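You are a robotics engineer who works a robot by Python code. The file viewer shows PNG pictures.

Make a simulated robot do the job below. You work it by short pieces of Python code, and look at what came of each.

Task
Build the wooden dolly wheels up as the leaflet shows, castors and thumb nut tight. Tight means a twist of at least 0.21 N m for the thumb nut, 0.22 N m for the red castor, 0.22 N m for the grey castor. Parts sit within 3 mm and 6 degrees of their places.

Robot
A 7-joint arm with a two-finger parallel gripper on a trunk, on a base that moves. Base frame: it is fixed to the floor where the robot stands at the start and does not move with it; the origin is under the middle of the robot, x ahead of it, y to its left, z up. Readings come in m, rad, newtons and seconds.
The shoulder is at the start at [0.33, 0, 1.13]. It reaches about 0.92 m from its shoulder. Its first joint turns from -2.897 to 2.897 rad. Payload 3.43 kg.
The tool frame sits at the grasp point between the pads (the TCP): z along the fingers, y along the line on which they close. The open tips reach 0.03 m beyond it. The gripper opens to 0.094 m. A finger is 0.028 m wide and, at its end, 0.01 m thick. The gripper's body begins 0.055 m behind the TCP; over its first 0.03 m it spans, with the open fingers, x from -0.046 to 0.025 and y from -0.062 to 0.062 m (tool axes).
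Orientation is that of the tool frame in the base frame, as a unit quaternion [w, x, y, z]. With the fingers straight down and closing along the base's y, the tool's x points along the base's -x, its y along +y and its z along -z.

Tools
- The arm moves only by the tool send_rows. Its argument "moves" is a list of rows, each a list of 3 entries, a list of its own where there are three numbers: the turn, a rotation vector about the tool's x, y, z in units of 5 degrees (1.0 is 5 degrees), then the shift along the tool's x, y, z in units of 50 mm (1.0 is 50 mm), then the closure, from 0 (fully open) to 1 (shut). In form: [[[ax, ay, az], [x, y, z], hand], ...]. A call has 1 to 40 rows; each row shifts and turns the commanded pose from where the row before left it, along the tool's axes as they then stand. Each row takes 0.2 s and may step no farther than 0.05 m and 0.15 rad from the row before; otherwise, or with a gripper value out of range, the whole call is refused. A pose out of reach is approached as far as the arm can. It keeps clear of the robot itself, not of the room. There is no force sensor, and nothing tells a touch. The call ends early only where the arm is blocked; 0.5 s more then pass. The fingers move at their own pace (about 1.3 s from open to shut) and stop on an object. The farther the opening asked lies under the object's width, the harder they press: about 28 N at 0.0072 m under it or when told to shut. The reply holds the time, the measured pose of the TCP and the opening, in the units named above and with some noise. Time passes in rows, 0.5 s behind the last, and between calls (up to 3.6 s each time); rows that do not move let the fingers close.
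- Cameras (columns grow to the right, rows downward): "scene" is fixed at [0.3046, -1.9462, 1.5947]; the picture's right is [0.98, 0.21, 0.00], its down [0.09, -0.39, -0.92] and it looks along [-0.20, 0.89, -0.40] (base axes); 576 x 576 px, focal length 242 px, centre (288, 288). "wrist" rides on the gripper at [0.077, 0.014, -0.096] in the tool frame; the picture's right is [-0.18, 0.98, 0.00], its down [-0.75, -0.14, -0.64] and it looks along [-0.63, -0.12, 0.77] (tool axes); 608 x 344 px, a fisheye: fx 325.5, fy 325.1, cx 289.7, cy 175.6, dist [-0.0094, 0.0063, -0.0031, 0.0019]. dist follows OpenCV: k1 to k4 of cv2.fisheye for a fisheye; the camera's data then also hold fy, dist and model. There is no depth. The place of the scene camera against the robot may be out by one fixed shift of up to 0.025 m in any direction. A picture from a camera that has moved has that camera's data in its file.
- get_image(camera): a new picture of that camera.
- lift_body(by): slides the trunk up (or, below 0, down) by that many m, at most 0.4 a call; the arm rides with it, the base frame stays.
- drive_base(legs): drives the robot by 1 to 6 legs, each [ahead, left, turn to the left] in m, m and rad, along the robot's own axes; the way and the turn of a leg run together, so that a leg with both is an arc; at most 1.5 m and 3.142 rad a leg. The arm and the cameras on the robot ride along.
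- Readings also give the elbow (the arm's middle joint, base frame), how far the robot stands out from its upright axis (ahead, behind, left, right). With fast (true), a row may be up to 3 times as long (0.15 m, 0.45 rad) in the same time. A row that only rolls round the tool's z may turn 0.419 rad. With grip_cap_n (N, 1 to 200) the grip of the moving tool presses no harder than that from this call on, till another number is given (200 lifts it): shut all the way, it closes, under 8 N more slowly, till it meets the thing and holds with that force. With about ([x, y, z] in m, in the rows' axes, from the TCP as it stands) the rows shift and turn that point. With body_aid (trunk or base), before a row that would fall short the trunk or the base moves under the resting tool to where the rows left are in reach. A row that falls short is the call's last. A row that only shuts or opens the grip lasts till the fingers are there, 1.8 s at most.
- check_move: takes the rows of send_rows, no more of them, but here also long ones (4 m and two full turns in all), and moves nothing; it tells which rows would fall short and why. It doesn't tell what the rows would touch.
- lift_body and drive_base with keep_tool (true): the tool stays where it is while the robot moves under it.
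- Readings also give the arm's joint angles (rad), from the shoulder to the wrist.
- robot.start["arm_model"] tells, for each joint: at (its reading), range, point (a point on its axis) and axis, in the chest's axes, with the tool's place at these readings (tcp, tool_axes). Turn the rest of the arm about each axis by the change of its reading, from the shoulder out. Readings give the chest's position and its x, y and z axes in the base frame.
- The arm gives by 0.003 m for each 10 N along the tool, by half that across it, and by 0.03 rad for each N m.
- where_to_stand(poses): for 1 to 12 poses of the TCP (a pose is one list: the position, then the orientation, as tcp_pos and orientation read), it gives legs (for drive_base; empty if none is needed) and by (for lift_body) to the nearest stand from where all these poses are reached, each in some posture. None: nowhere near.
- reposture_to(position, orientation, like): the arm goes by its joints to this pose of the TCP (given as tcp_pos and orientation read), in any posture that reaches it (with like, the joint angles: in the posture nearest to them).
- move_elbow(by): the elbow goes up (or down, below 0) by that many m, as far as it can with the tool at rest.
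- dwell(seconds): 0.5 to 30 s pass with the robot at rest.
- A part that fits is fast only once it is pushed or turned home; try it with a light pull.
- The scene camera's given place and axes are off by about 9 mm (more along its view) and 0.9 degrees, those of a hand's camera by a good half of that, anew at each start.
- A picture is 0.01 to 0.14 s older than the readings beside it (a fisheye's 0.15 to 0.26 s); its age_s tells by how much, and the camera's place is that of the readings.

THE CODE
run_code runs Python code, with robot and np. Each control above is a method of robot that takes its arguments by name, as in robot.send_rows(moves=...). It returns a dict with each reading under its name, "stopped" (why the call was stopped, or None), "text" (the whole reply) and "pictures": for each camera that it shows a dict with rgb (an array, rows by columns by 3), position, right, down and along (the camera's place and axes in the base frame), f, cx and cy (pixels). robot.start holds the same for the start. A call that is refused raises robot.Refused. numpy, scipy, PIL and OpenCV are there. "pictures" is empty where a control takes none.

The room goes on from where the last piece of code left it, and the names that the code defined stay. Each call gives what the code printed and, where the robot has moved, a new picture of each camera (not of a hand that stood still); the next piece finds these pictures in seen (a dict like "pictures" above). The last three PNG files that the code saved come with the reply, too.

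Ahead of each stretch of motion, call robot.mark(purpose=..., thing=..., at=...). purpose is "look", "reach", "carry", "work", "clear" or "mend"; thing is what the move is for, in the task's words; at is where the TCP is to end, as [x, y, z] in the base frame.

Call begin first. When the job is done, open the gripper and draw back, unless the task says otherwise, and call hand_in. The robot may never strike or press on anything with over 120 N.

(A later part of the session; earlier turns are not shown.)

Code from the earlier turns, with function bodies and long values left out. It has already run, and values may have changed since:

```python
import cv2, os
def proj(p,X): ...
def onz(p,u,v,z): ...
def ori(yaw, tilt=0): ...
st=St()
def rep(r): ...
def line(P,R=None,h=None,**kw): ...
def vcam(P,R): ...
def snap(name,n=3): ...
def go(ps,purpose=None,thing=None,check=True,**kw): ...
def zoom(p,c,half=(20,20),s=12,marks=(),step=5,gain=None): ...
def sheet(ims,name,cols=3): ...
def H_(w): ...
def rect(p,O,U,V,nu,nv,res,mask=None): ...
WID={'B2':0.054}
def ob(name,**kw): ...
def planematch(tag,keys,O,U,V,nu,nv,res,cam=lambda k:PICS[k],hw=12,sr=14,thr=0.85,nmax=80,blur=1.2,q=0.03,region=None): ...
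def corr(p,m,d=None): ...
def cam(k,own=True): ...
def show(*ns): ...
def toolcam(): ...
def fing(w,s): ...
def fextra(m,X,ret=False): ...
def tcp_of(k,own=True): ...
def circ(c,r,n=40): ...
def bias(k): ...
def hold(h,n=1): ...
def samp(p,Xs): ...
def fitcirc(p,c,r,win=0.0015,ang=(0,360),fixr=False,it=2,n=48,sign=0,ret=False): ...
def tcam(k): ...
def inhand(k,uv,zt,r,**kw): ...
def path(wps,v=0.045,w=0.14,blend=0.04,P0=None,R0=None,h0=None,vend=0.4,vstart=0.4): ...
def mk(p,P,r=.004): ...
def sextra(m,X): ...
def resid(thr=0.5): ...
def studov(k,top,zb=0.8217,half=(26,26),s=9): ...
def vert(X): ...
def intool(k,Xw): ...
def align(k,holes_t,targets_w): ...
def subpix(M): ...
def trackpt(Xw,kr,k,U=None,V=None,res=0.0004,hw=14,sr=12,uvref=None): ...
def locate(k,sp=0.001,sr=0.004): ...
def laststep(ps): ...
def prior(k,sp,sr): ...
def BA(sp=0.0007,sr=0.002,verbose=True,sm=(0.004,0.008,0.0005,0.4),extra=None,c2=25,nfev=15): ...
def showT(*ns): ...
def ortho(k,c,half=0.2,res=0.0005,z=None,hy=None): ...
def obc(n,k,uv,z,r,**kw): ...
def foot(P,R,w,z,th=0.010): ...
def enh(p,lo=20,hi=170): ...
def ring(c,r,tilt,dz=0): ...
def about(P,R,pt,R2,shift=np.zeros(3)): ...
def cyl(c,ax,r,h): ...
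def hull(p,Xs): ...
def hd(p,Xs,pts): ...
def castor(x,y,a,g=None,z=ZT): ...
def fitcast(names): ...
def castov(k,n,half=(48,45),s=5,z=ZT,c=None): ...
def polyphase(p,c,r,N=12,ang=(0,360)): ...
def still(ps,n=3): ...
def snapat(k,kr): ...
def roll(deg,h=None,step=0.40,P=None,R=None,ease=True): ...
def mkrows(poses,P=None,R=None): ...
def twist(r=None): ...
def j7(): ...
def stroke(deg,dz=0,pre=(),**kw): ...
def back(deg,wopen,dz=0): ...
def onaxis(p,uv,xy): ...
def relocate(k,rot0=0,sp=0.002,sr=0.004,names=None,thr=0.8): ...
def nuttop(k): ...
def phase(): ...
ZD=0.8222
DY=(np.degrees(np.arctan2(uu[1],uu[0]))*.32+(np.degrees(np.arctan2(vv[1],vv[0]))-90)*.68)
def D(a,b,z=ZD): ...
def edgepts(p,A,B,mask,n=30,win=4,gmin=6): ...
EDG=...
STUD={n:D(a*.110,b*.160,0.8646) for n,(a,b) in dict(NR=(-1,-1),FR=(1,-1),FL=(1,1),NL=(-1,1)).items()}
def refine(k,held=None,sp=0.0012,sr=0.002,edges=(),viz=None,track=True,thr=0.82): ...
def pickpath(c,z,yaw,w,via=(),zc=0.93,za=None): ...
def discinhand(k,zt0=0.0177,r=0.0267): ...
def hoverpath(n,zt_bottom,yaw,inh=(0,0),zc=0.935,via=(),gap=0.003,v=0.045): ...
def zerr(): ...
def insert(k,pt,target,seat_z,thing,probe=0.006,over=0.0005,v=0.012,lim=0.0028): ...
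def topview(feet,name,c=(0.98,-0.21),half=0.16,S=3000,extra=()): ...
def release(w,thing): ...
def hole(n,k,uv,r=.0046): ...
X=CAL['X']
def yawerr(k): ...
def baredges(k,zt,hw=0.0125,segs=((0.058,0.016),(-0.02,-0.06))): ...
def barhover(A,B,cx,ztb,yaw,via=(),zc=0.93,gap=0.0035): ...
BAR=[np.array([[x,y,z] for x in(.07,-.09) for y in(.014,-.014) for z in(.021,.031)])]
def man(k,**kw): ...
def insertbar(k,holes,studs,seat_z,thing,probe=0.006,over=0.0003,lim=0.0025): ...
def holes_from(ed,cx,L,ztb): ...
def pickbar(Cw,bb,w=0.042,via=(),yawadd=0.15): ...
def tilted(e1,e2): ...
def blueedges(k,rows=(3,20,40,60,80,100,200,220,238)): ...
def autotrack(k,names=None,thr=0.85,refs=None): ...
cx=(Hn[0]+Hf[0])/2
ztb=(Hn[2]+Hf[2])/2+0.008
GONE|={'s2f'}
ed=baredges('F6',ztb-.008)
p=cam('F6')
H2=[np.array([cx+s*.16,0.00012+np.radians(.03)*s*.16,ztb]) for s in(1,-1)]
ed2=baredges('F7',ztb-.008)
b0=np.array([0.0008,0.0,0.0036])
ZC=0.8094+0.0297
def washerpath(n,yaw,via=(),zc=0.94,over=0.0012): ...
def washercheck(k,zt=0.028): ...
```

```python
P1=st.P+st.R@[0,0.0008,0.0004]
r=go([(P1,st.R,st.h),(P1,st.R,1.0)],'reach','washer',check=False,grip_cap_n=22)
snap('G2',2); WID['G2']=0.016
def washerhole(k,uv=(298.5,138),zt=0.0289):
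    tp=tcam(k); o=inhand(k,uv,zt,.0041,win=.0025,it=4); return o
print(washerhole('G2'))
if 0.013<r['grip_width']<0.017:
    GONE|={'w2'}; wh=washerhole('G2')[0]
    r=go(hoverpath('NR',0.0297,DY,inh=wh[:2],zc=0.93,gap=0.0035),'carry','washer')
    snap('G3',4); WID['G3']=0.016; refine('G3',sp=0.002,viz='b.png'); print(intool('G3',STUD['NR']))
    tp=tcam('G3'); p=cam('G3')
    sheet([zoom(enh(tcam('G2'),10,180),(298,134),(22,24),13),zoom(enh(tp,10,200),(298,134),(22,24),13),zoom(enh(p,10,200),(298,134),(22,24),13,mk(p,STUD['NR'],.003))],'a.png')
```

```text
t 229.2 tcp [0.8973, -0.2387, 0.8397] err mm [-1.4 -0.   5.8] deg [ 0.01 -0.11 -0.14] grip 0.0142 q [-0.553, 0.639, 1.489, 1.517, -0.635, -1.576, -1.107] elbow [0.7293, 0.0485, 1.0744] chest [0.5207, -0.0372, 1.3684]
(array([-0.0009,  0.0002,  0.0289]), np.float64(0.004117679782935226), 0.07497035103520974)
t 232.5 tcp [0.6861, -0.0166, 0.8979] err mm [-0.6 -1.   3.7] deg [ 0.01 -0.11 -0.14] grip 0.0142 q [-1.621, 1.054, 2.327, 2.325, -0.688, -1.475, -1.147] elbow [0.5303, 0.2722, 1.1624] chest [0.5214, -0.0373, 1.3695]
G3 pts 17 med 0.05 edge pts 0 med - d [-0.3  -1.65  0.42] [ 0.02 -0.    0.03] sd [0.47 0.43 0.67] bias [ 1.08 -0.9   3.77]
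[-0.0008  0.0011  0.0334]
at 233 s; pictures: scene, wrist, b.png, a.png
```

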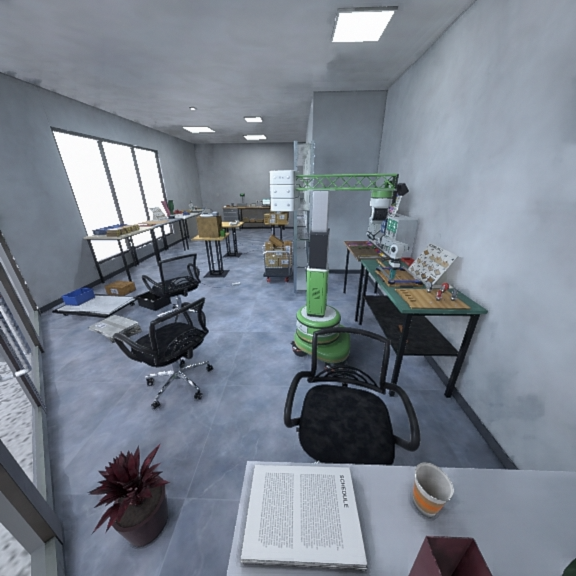

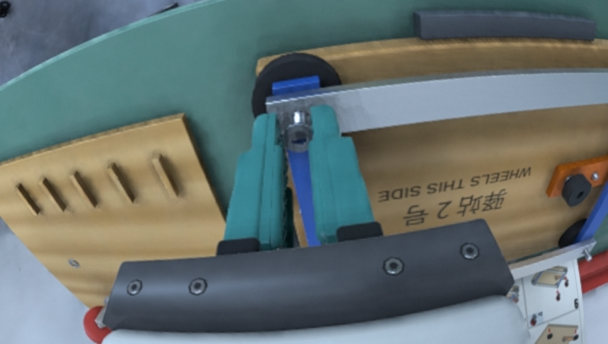

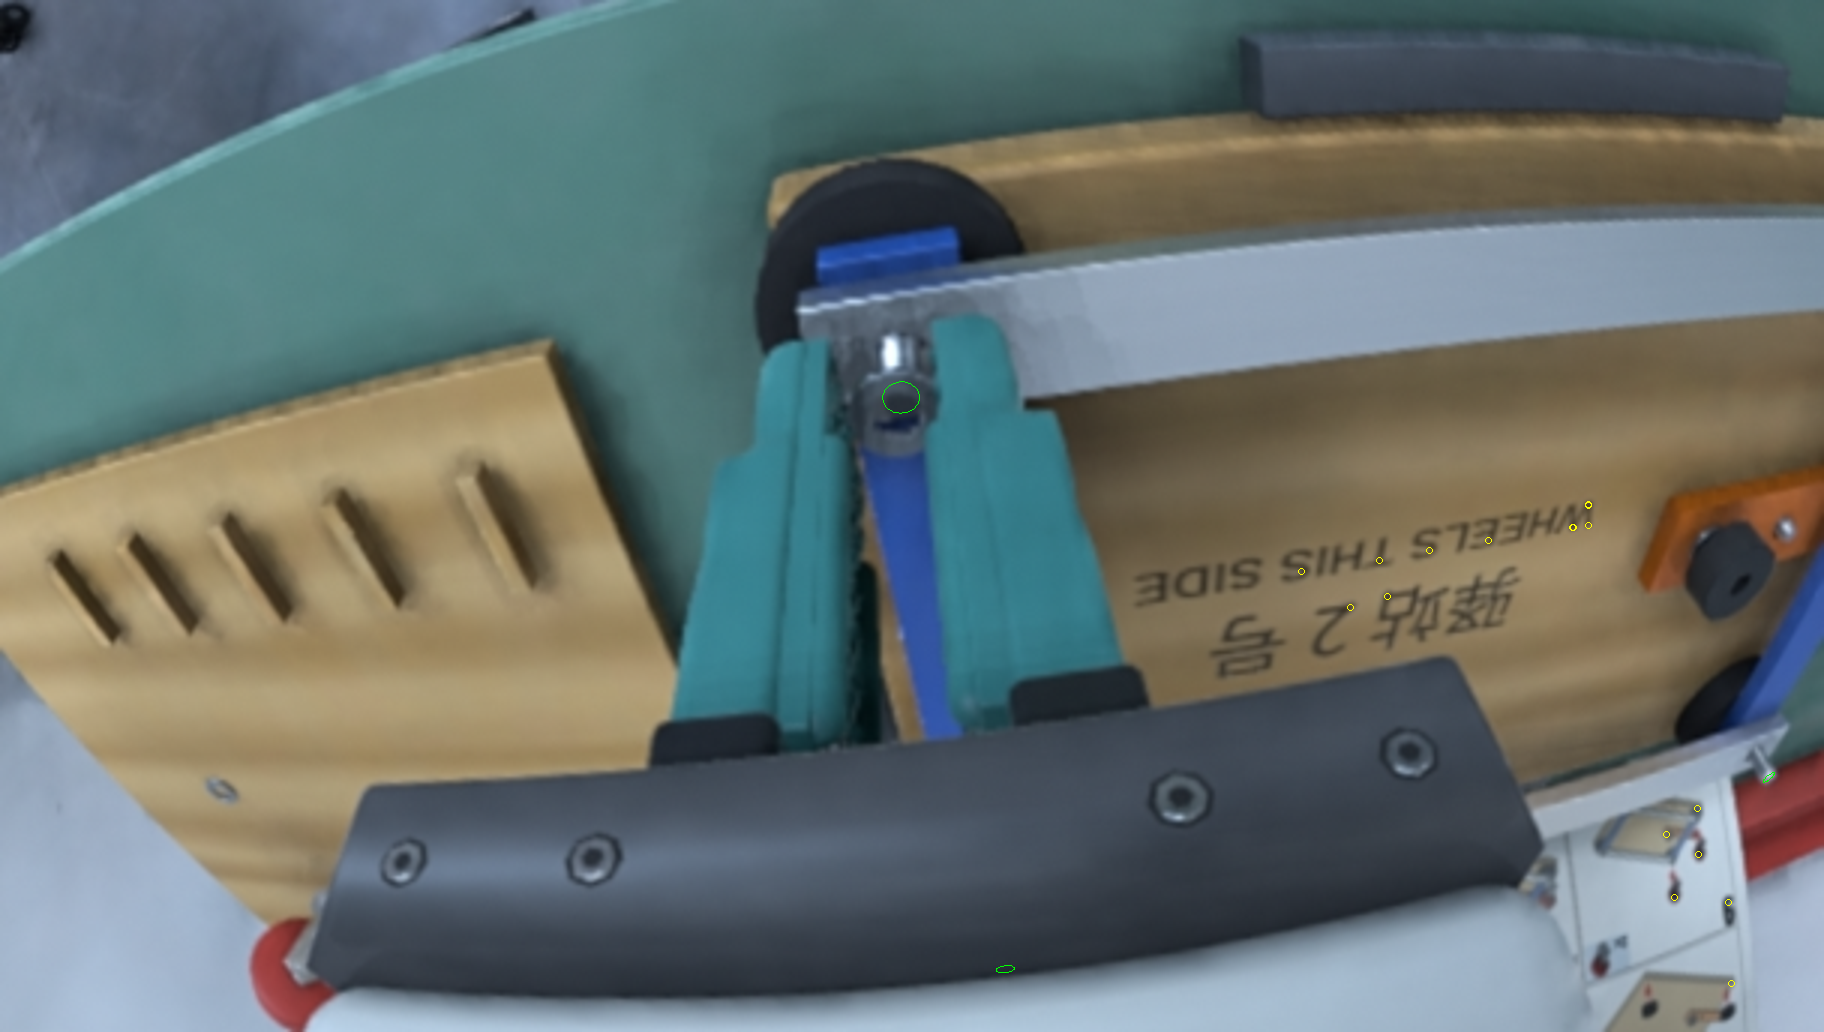

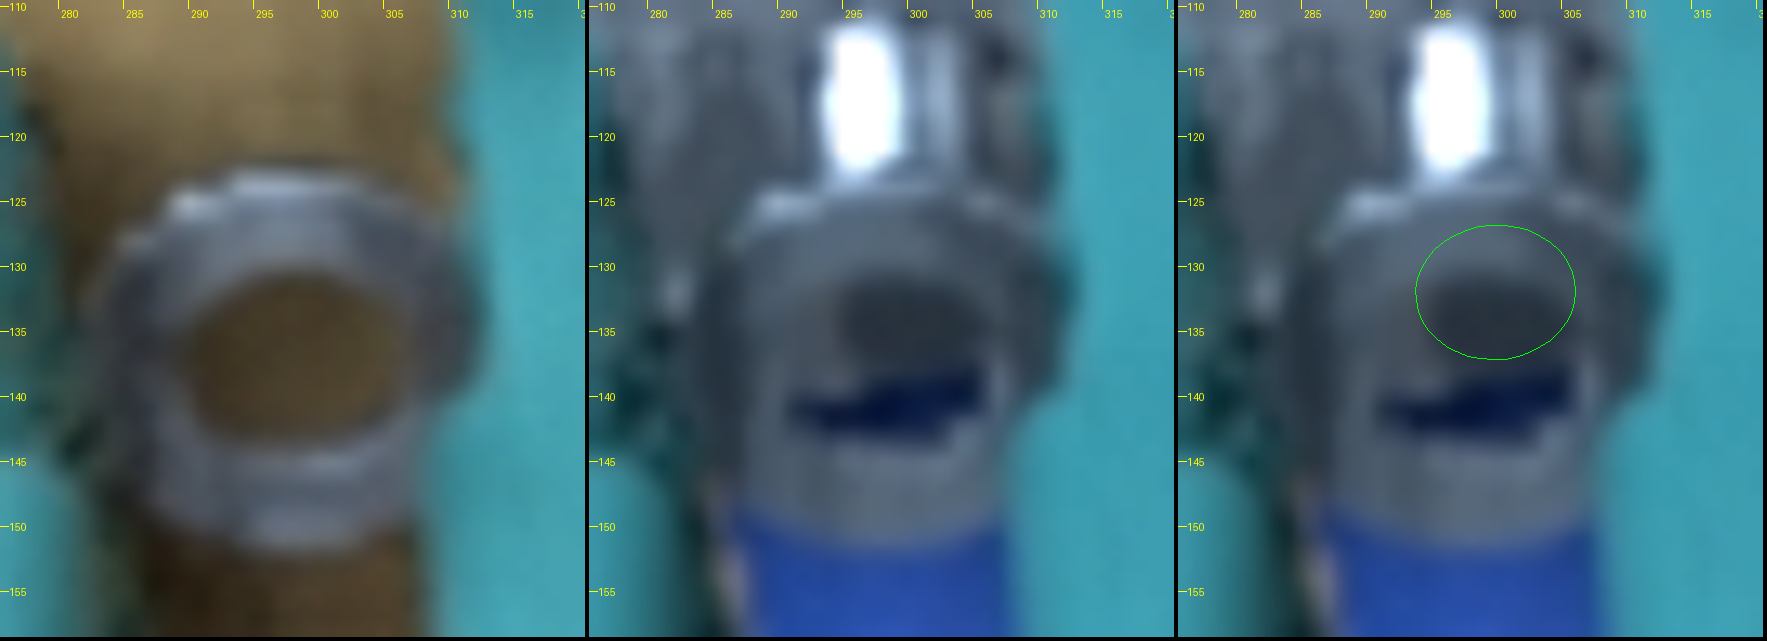

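```python
import inspect
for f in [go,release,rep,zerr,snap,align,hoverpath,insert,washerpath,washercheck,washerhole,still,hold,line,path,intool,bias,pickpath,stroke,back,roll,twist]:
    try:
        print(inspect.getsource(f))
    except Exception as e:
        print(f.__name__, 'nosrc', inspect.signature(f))
print(st.P, wh, STUD)
```

```text
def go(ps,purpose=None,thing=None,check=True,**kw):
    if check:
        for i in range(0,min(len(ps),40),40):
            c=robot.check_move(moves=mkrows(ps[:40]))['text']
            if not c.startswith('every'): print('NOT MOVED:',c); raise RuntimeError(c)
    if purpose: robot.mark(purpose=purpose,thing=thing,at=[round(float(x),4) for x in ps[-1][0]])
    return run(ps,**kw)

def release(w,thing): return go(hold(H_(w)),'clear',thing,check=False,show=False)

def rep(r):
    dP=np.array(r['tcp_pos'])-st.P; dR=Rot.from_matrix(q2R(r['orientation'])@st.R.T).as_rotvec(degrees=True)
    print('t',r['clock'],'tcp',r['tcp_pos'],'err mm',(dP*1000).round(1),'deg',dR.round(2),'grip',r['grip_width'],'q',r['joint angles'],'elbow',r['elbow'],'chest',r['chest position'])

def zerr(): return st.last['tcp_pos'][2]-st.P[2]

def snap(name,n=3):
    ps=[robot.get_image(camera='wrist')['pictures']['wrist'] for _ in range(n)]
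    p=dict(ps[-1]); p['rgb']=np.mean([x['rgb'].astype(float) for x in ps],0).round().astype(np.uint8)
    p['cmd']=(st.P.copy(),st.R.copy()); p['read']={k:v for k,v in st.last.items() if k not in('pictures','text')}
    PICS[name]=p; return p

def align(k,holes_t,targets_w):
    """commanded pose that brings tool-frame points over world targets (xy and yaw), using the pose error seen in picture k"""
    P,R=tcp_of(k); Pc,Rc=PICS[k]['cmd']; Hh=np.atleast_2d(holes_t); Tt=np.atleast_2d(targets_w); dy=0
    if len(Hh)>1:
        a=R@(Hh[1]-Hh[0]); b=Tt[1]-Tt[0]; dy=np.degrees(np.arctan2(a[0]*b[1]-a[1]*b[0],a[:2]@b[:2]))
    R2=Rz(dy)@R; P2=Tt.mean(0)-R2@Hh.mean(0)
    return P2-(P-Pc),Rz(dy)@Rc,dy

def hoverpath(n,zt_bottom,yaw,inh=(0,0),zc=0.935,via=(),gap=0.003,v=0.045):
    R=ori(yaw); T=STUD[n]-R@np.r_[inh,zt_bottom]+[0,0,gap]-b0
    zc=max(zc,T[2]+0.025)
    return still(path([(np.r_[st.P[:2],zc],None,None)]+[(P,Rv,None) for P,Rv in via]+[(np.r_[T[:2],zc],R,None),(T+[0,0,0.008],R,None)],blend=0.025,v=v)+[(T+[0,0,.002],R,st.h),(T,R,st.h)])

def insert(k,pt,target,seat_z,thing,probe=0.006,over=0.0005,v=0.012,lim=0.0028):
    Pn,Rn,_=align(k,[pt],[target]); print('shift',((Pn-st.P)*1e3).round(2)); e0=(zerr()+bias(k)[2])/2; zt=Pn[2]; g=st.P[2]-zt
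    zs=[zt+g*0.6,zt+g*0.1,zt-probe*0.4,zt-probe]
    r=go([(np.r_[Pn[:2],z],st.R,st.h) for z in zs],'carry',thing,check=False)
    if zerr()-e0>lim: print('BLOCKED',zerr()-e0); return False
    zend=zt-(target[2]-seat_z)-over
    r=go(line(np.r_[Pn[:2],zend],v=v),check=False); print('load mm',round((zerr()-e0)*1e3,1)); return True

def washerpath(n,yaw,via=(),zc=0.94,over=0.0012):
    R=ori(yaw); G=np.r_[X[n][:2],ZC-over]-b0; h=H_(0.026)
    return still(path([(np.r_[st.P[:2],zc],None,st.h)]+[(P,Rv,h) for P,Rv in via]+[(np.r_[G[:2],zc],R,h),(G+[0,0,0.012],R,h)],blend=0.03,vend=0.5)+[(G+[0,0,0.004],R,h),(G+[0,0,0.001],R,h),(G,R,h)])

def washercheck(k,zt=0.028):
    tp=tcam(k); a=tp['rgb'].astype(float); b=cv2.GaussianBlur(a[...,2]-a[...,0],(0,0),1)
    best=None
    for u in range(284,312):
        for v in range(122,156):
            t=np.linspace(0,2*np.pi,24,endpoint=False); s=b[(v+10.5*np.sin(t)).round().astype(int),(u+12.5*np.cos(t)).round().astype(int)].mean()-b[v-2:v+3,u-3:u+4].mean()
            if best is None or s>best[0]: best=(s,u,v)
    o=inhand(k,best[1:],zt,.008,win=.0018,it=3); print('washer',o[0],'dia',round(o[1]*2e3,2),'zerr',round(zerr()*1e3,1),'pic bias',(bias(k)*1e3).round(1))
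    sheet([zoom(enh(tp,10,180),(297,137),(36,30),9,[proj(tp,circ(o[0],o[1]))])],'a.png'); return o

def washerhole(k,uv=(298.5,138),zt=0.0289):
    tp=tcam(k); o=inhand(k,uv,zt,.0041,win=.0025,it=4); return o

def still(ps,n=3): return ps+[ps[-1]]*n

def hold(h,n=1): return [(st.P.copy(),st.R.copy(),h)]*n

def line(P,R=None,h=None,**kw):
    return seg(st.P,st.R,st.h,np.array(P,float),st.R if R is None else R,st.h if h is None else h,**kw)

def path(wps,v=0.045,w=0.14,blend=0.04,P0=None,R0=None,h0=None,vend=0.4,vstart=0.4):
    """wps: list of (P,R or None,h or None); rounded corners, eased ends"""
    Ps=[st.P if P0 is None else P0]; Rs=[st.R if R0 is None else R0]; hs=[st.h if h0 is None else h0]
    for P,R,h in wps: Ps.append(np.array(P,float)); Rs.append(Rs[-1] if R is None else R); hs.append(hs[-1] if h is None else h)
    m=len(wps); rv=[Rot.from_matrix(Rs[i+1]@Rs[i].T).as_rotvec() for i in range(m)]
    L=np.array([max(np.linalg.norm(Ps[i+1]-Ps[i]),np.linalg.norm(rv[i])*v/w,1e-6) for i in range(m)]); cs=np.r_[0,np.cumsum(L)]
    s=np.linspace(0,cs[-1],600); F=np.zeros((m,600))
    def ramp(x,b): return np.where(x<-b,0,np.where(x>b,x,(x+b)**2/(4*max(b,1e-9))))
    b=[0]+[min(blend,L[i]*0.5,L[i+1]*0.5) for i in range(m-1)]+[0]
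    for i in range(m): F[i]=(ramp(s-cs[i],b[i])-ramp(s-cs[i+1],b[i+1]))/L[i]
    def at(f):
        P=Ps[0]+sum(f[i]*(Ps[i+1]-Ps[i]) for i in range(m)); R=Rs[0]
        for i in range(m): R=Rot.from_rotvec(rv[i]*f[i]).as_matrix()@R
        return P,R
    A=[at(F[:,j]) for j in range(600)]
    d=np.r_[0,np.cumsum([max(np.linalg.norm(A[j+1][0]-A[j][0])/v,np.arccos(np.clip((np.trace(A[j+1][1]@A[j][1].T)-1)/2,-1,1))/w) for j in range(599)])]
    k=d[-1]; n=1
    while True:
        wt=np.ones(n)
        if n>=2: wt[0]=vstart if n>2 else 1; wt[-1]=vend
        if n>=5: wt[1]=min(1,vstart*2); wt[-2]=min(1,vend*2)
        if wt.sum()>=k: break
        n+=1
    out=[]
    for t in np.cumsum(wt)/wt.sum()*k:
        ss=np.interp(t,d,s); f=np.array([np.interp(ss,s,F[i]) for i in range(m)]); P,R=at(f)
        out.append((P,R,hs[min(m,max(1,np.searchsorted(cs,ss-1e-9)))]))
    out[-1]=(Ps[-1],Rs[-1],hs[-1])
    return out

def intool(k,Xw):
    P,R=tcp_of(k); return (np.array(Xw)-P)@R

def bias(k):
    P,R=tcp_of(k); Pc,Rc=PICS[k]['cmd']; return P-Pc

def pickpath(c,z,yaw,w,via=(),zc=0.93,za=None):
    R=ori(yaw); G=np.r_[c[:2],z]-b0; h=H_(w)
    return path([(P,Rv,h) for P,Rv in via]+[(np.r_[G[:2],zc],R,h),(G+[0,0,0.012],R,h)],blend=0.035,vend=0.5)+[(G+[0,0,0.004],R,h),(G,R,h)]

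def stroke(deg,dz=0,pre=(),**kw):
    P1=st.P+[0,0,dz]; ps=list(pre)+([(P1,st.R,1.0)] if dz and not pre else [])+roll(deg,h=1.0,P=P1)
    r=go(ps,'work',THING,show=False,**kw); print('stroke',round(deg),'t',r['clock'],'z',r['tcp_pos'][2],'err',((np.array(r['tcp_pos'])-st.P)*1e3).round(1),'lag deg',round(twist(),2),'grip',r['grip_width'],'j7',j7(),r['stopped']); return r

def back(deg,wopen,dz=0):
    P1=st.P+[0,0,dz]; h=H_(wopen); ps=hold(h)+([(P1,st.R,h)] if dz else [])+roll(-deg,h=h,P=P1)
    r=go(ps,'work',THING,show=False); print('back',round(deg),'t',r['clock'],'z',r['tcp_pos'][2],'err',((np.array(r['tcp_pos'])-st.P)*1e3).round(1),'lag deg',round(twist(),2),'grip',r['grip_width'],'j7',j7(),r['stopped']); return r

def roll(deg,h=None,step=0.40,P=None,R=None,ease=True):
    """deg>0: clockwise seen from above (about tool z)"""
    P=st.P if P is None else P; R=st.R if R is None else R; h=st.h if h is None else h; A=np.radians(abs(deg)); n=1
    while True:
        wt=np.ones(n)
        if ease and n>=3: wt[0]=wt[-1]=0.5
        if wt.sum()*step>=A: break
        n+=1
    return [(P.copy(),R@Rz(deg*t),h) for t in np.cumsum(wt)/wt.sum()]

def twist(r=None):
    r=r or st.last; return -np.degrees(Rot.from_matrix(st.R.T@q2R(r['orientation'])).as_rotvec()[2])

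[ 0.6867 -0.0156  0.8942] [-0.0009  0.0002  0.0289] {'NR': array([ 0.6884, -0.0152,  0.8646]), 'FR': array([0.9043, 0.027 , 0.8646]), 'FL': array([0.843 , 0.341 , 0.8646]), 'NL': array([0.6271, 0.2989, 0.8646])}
at 233 s; pictures: none, as the robot has not moved
```

```python
Pn,Rn,_=align('G3',[wh],[STUD['NR']]); print(((Pn-st.P)*1e3).round(2))
Pt=np.r_[Pn[:2],st.P[2]-0.0033]
r=go(still([(np.r_[Pn[:2],st.P[2]-0.001],st.R,st.h),(np.r_[Pn[:2],st.P[2]-0.0024],st.R,st.h),(Pt,st.R,st.h)]),'carry','washer',check=False)
snap('G4'); WID['G4']=st.last['grip_width']
refine('G4',sp=0.002)
print('stud in tool',intool('G4',STUD['NR']).round(4), 'bias',bias('G4')*1e3)
o=washerhole('G4'); print(o[0],o[1])
tp=tcam('G4'); s=intool('G4',STUD['NR'])
sheet([zoom(enh(tp,10,180),(297,137),(36,30),12,[]),zoom(enh(tp,10,180),(297,137),(36,30),12,[proj(tp,circ(s,0.003)),proj(tp,circ(o[0],o[1]))])],'a.png')
```

```text
[-0.3   0.87 -4.47]
t 233.8 tcp [0.6864, -0.0148, 0.8945] err mm [-0.  -0.1  3.6] deg [ 0.01 -0.11 -0.14] grip 0.0142 q [-1.623, 1.052, 2.332, 2.316, -0.684, -1.466, -1.143] elbow [0.5311, 0.2744, 1.1639] chest [0.5214, -0.0373, 1.3695]
G4 pts 14 med 0.04 edge pts 0 med - d [ 0.38 -1.24  0.46] [ 0.02 -0.02  0.09] sd [0.5  0.49 0.71] bias [ 1.47 -0.95  4.02]
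stud in tool [-0.0005  0.0003  0.0303] bias [ 1.4706 -0.9522  4.018 ]
[-0.0001  0.0025  0.0289] 0.004715095946365006
at 234 s; pictures: scene, wrist, a.png
```

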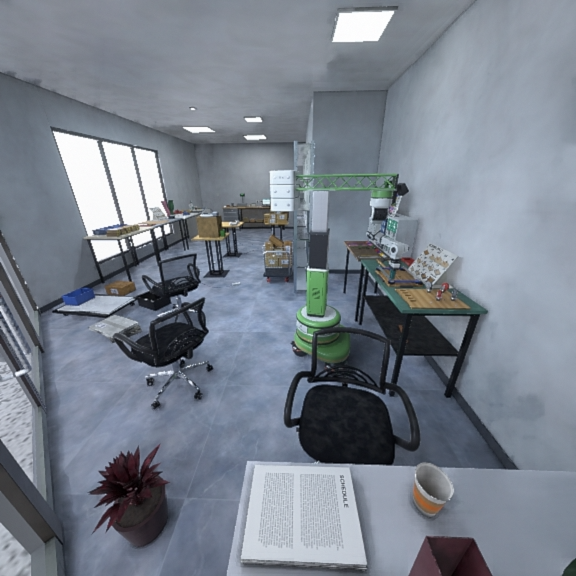

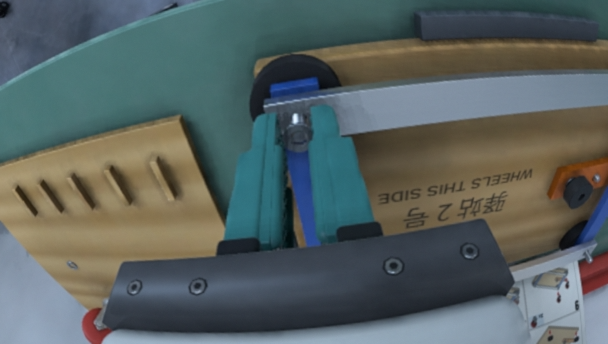

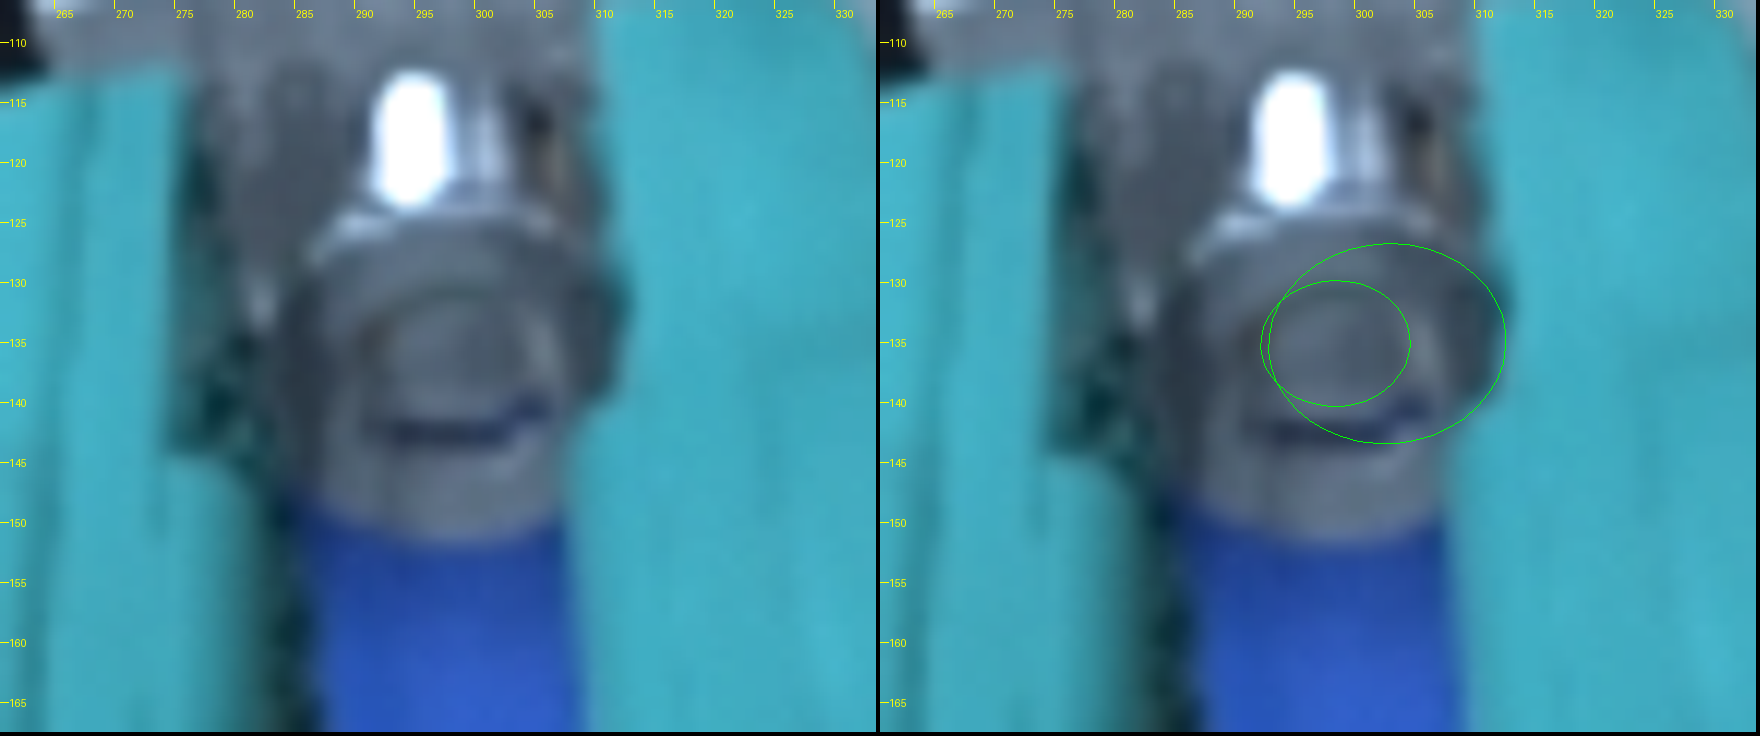

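```python
d=st.R@np.array([0.0002,0,0]); P=st.P+d
r=go(still([(P+[0,0,-0.001],st.R,st.h),(P+[0,0,-0.0022],st.R,st.h),(P+[0,0,-0.0036],st.R,st.h)],2),'carry','washer',check=False)
snap('G5'); WID['G5']=st.last['grip_width']
refine('G5',sp=0.002)
print('stud in tool',intool('G5',STUD['NR']).round(4), 'bias',bias('G5')*1e3)
tp=tcam('G5'); s=intool('G5',STUD['NR'])
sheet([zoom(enh(tp,10,180),(297,137),(36,30),12,[]),zoom(enh(tp,10,180),(297,137),(36,30),12,[proj(tp,circ(s,0.003)),proj(tp,circ(wh,0.008))])],'a.png')
```

```text
t 234.9 tcp [0.6861, -0.015, 0.8896] err mm [-0.1 -0.3  2.3] deg [ 0.14 -0.22 -0.14] grip 0.0142 q [-1.623, 1.051, 2.34, 2.307, -0.675, -1.456, -1.143] elbow [0.534, 0.272, 1.1636] chest [0.5215, -0.0373, 1.3695]
G5 pts 14 med 0.04 edge pts 0 med - d [ 0.74 -1.    0.5 ] [ 0.05 -0.04 -0.01] sd [0.5  0.49 0.71] bias [ 1.52 -0.79  3.54]
stud in tool [-0.0006  0.0001  0.0262] bias [ 1.5201 -0.7901  3.5394]
at 235 s; pictures: scene, wrist, a.png
```

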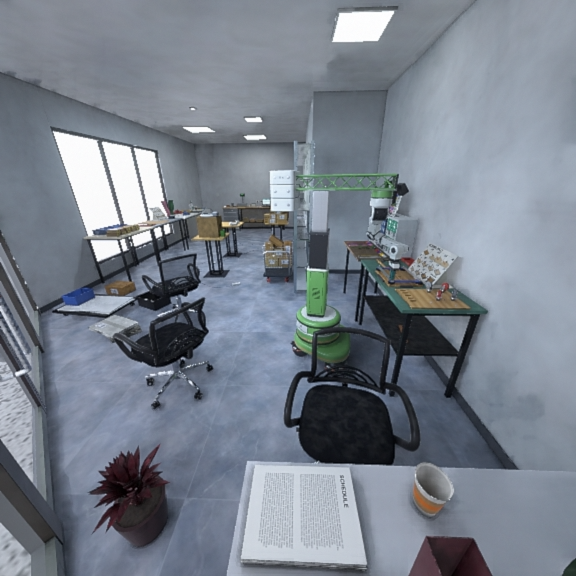

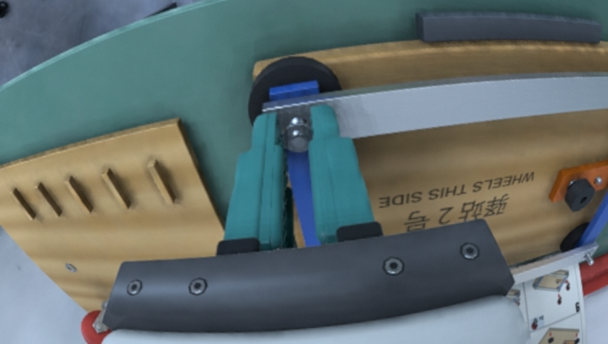

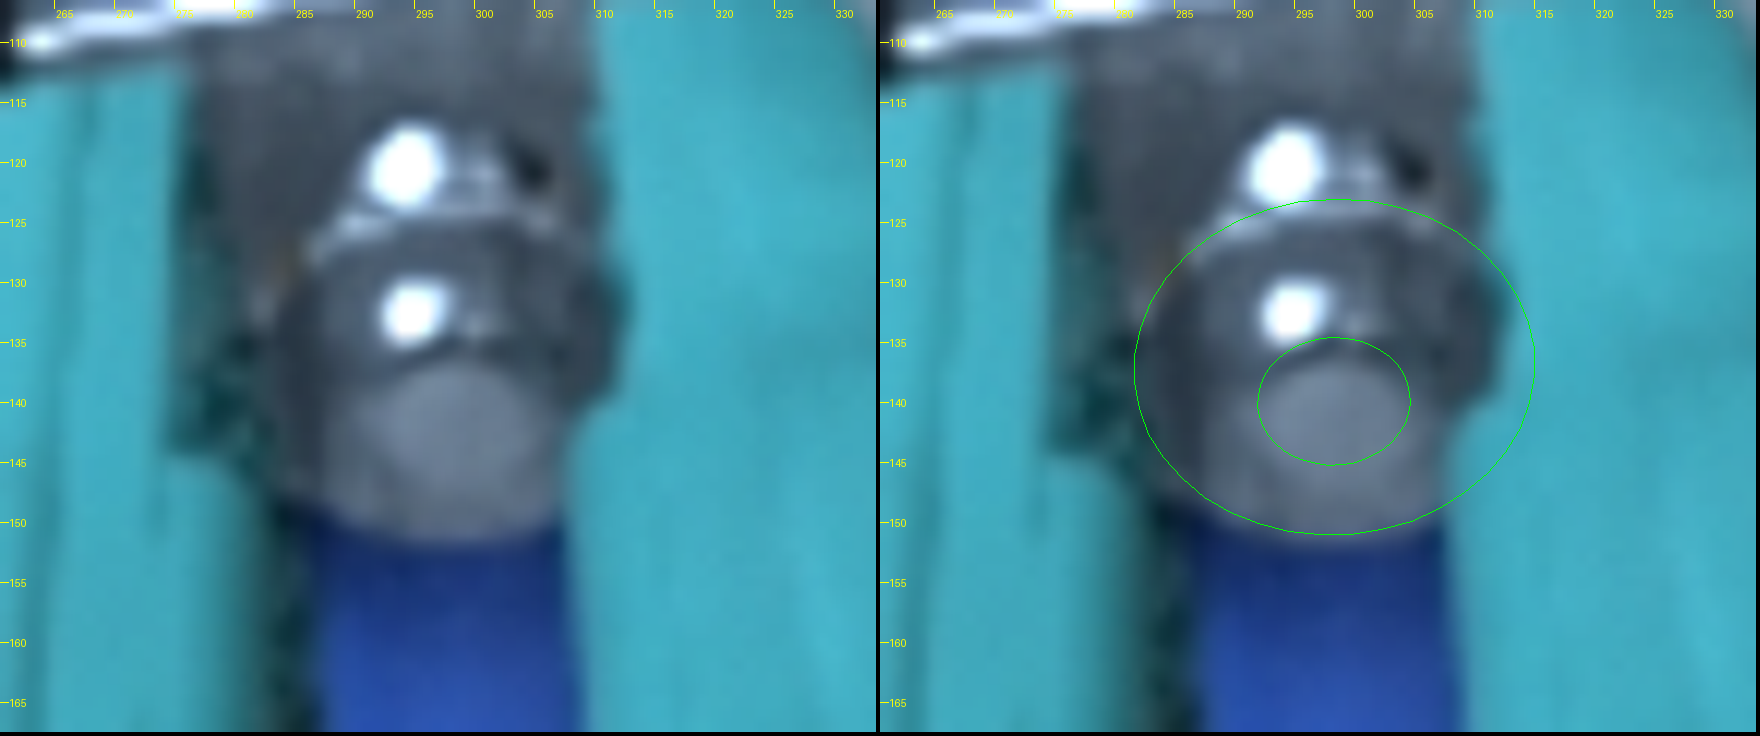

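```python
r=go(line(st.P+[0,0,-0.0072],v=0.006),'carry','washer',check=False)
release(0.026,'washer')
snap('G6'); WID['G6']=st.last['grip_width']
for n in ['w3','w4','w5']: print(n,X[n].round(4))
ps=washerpath('w3',DY,zc=0.93)
print(len(ps)); 
r=go(ps,'reach','washer')
snap('H0'); WID['H0']=st.last['grip_width']
o=washercheck('H0')
sheet([zoom(enh(tcam('G6'),10,180),(297,137),(36,30),9,[]),zoom(enh(tcam('H0'),10,180),(297,137),(36,30),9,[proj(tcam('H0'),circ(o[0],o[1]))])],'a.png')
```

```text
t 235.7 tcp [0.686, -0.0157, 0.8841] err mm [-0.2 -1.   4. ] deg [ 0.01 -0.11 -0.14] grip 0.0142 q [-1.623, 1.045, 2.351, 2.288, -0.67, -1.442, -1.136] elbow [0.5307, 0.2727, 1.1634] chest [0.5214, -0.0373, 1.3695]
w3 [ 0.9059 -0.2906  0.8106]
w4 [ 1.0118 -0.2243  0.8105]
w5 [ 1.0548 -0.3053  0.8103]
18
t 240.4 tcp [0.9026, -0.2921, 0.8389] err mm [-2.5 -1.5  4.6] deg [ 0.01 -0.11 -0.14] grip 0.0262 q [-0.33, 0.707, 1.433, 1.384, -0.7, -1.517, -1.203] elbow [0.7636, 0.0065, 1.0901] chest [0.5215, -0.0374, 1.3694]
washer [-0.0016  0.0025  0.028 ] dia 16.07 zerr 4.6 pic bias [-0.2 -2.8  4.3]
at 240 s; pictures: scene, wrist, a.png
```

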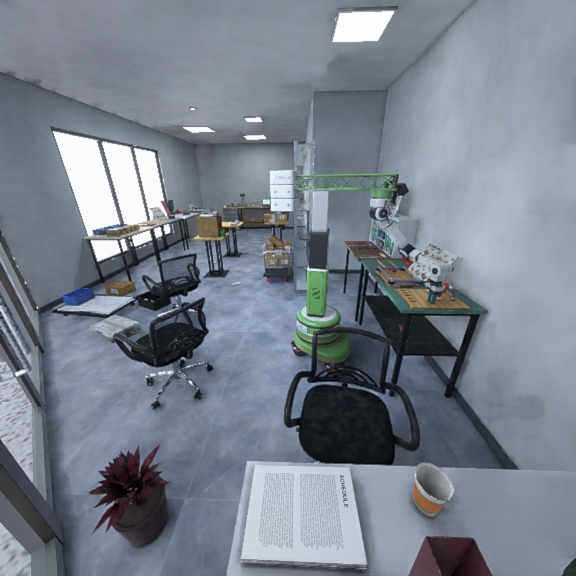

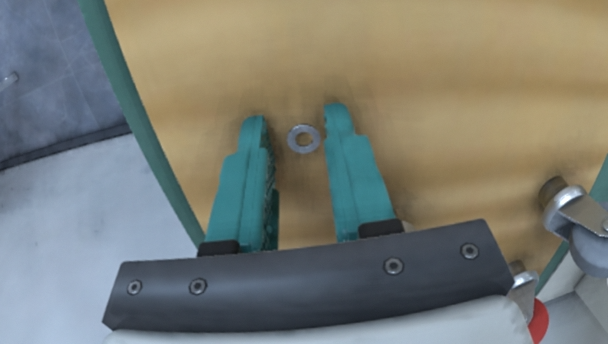

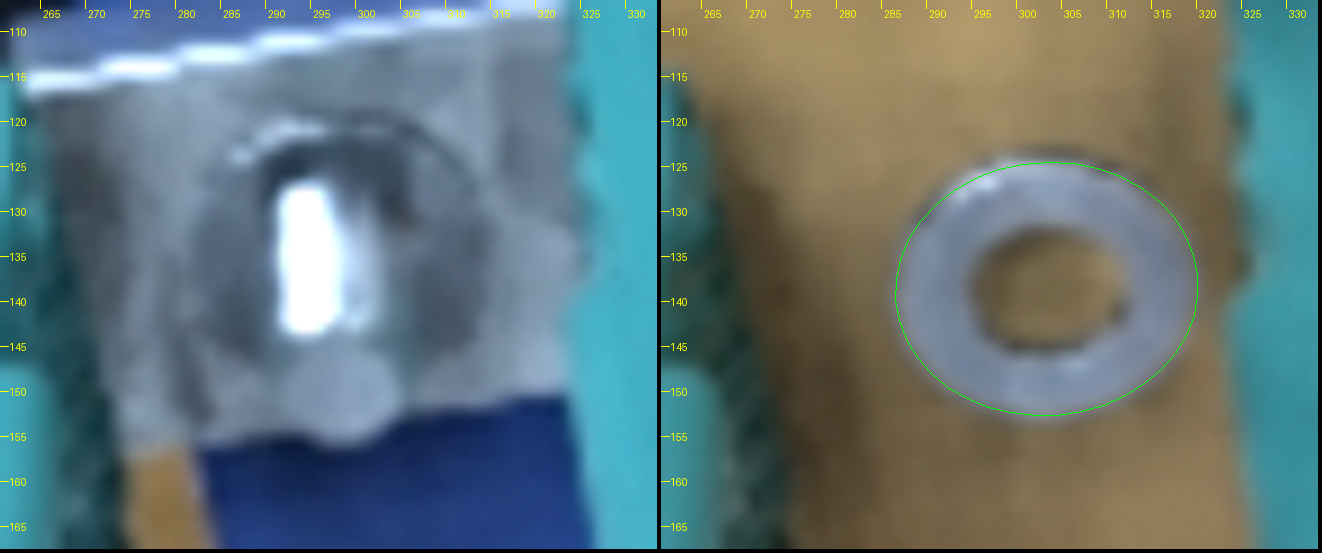

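```python
P=st.P+st.R@np.array([-0.0009,0.002,0])
r=go([(P,st.R,st.h)]+[(P,st.R,1.0)]*2,'reach','washer',check=False,grip_cap_n=22)
r=go(hold(1.0,2),check=False)
snap('H1'); WID['H1']=st.last['grip_width']
o=washerhole('H1'); print(o[0],o[1])
tp=tcam('H1')
sheet([zoom(enh(tp,10,180),(297,137),(36,30),12,[]),zoom(enh(tp,10,180),(297,137),(36,30),12,[proj(tp,circ(o[0],o[1]))])],'a.png')
```

```text
t 241.5 tcp [0.9045, -0.2896, 0.8391] err mm [-1.1 -1.1  4.8] deg [ 0.01 -0.11 -0.15] grip 0.0142 q [-0.337, 0.707, 1.435, 1.384, -0.7, -1.517, -1.199] elbow [0.7609, 0.0064, 1.0926] chest [0.5215, -0.0374, 1.3694]
t 242.0 tcp [0.9045, -0.2896, 0.8391] err mm [-1.1 -1.1  4.8] deg [ 0.01 -0.11 -0.15] grip 0.0141 q [-0.337, 0.707, 1.435, 1.384, -0.7, -1.517, -1.199] elbow [0.7609, 0.0064, 1.0926] chest [0.5215, -0.0374, 1.3694]
[0.0026 0.002  0.0289] 0.005808696631947768
at 242 s; pictures: scene, wrist, a.png
```

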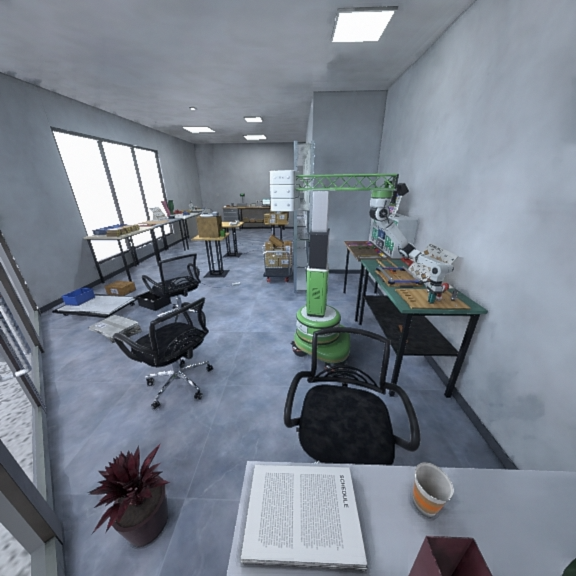

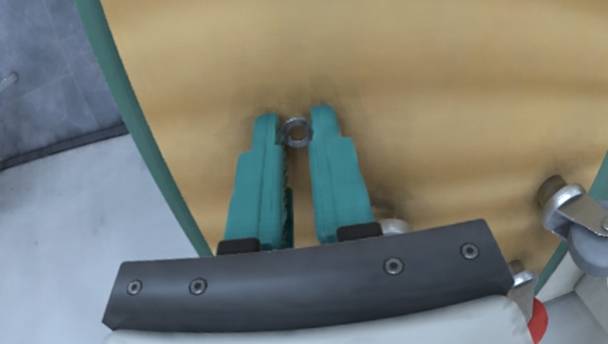

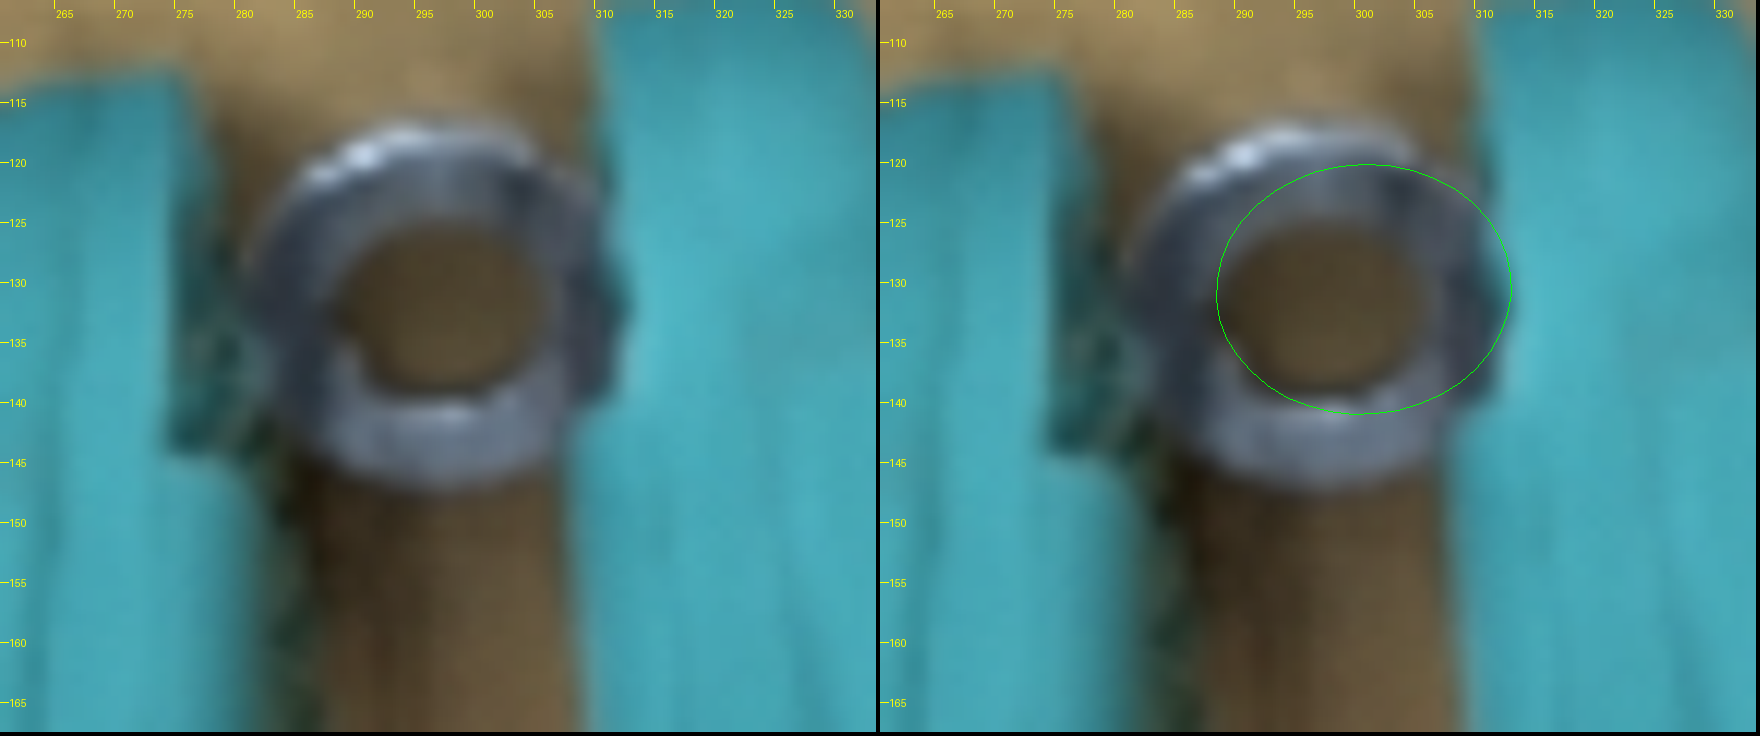

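```python
def pix2t(k,uv,zt):
    return np.array(onz(tcam(k),uv,zt))
wh=pix2t('H1',(297.3,132.2),0.0289); print(wh)
GONE|={'w2','w3'}
ps=hoverpath('NL',0.0297,DY,inh=wh[:2],zc=0.945,gap=0.0035)
print(len(ps))
r=go(ps,'carry','washer')
snap('H2'); WID['H2']=st.last['grip_width']
refine('H2',sp=0.002)
s=intool('H2',STUD['NL']); print('stud in tool',s.round(4),'bias',bias('H2')*1e3)
tp=tcam('H2')
sheet([zoom(enh(tp,10,180),(297,132),(36,30),12,[]),zoom(enh(tp,10,180),(297,132),(36,30),12,[proj(tp,circ(s,0.003)),proj(tp,circ(wh,0.0042))])],'a.png')
```

```text
Traceback (most recent call last):
  File "code128", line 3, in <module>
    wh=pix2t('H1',(297.3,132.2),0.0289); print(wh)
  File "code128", line 2, in pix2t
    return np.array(onz(tcam(k),uv,zt))
                    ~~~^^^^^^^^^^^^^^^
TypeError: onz() missing 1 required positional argument: 'z'
at 242 s; pictures: none, as the robot has not moved
```

```python
def pix2t(k,uv,zt):
    return np.array(onz(tcam(k),uv[0],uv[1],zt))
wh=pix2t('H1',(297.3,132.2),0.0289); print(wh)
```

```text
[0.0021 0.0002 0.0289]
at 242 s; pictures: none, as the robot has not moved
```

```python
GONE|={'w2','w3'}
ps=hoverpath('NL',0.0297,DY,inh=wh[:2],zc=0.945,gap=0.0035)
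print(len(ps))
r=go(ps,'carry','washer')
snap('H2'); WID['H2']=st.last['grip_width']
refine('H2',sp=0.002)
s=intool('H2',STUD['NL']); print('stud in tool',s.round(4),'bias',bias('H2')*1e3)
tp=tcam('H2')
sheet([zoom(enh(tp,10,180),(297,132),(36,30),12,[]),zoom(enh(tp,10,180),(297,132),(36,30),12,[proj(tp,circ(s,0.003)),proj(tp,circ(wh,0.0042))])],'a.png')
```

```text
25
t 247.1 tcp [0.6296, 0.2988, 0.8973] err mm [ 1.2 -0.3  3.1] deg [ 0.01 -0.11 -0.15] grip 0.0141 q [-2.14, 1.391, 2.187, 1.817, -1.201, -1.038, -0.024] elbow [0.3518, 0.2827, 1.2813] chest [0.5214, -0.0372, 1.369]
H2 pts 9 med 0.04 edge pts 0 med - d [-0.05 -0.61  0.67] [ 0.   -0.   -0.02] sd [0.98 0.59 0.9 ] bias [ 2.38 -0.47  3.21]
stud in tool [0.0036 0.001  0.0328] bias [ 2.3828 -0.4729  3.2063]
at 247 s; pictures: scene, wrist, a.png
```

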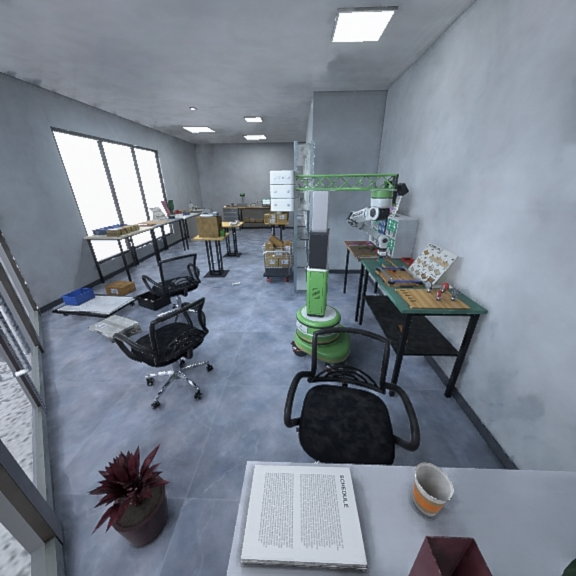

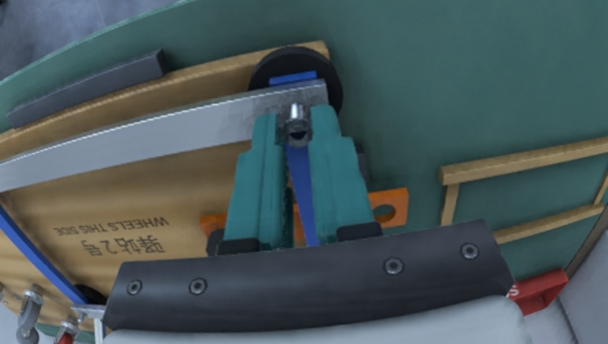

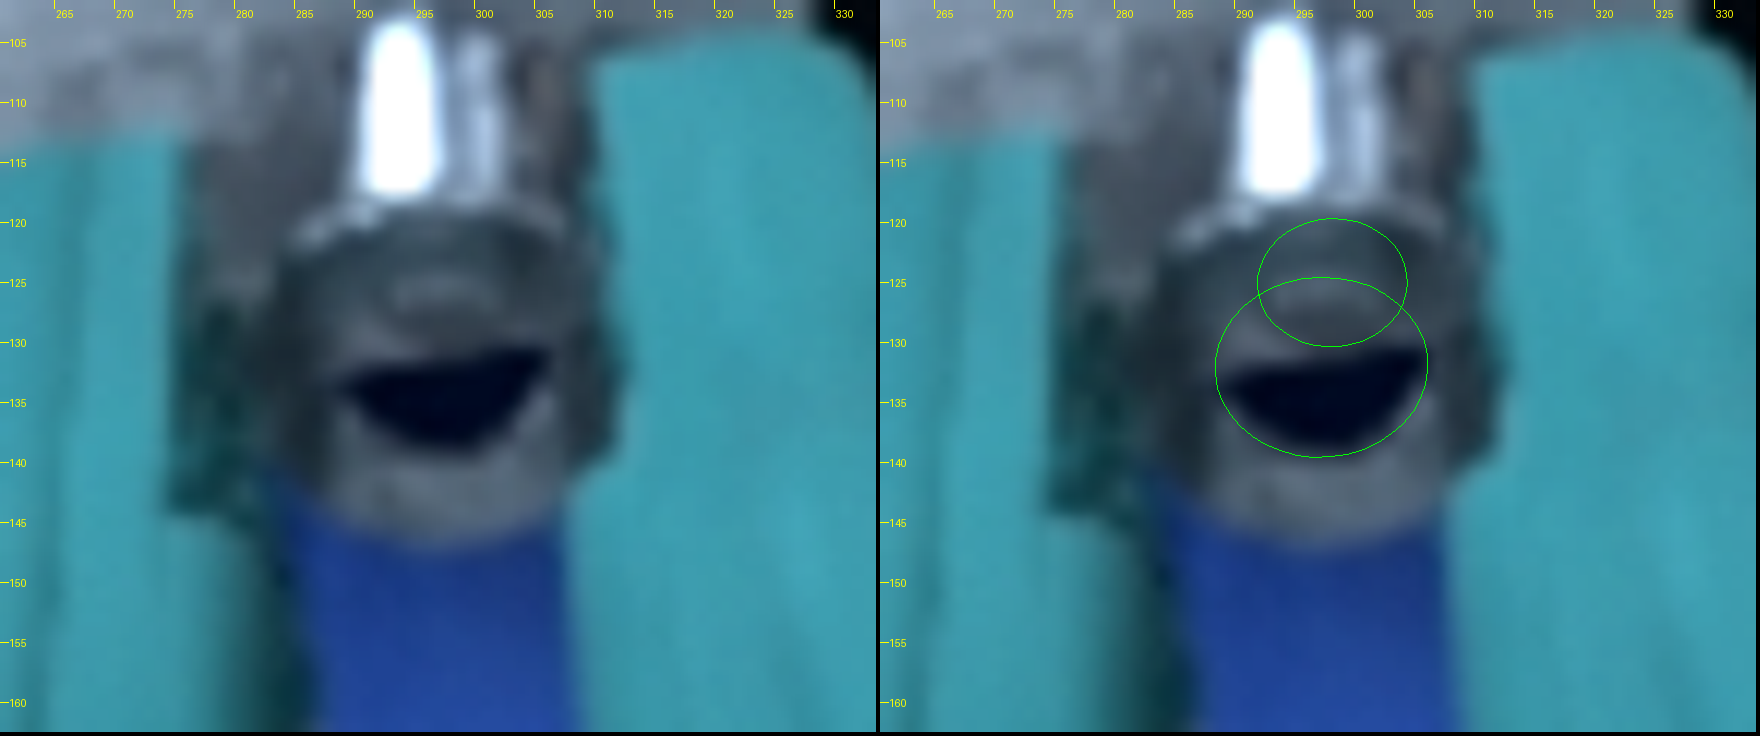

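```python
def wstep(k,stud,dxy,dz,n=3,uvc=(297,132),purpose='carry'):
    P=st.P+st.R@np.r_[dxy,0]
    r=go(still([(P+[0,0,dz*0.3],st.R,st.h),(P+[0,0,dz*0.7],st.R,st.h),(P+[0,0,dz],st.R,st.h)],n),purpose,'washer',check=False)
    wlook(k,stud,uvc)
def wlook(k,stud,uvc=(297,132)):
    snap(k); WID[k]=st.last['grip_width']
    refine(k,sp=0.002)
    s=intool(k,STUD[stud]); print('stud in tool',s.round(4),'minus hole mm',((s-wh)*1e3).round(2),'bias',(bias(k)*1e3).round(2))
    tp=tcam(k)
    sheet([zoom(enh(tp,10,180),uvc,(36,30),12,[]),zoom(enh(tp,10,180),uvc,(36,30),12,[proj(tp,circ(s,0.003)),proj(tp,circ(wh,0.0042))])],'a.png')
wstep('H3','NL',(0.0015,0.0005),-0.0027)
```

```text
t 248.4 tcp [0.6264, 0.2997, 0.8939] err mm [-0.4  0.4  2.4] deg [ 0.01 -0.11 -0.15] grip 0.0141 q [-2.143, 1.389, 2.19, 1.81, -1.199, -1.033, -0.017] elbow [0.3503, 0.2802, 1.2816] chest [0.5214, -0.0372, 1.369]
H3 pts 8 med 0.03 edge pts 0 med - d [-0.34 -0.81  0.44] [-0.   -0.   -0.01] sd [1.02 0.61 0.92] bias [1.71 0.03 3.74]
stud in tool [ 0.0015 -0.0002  0.0306] minus hole mm [-0.6  -0.39  1.74] bias [1.71 0.03 3.74]
at 248 s; pictures: scene, wrist, a.png
```

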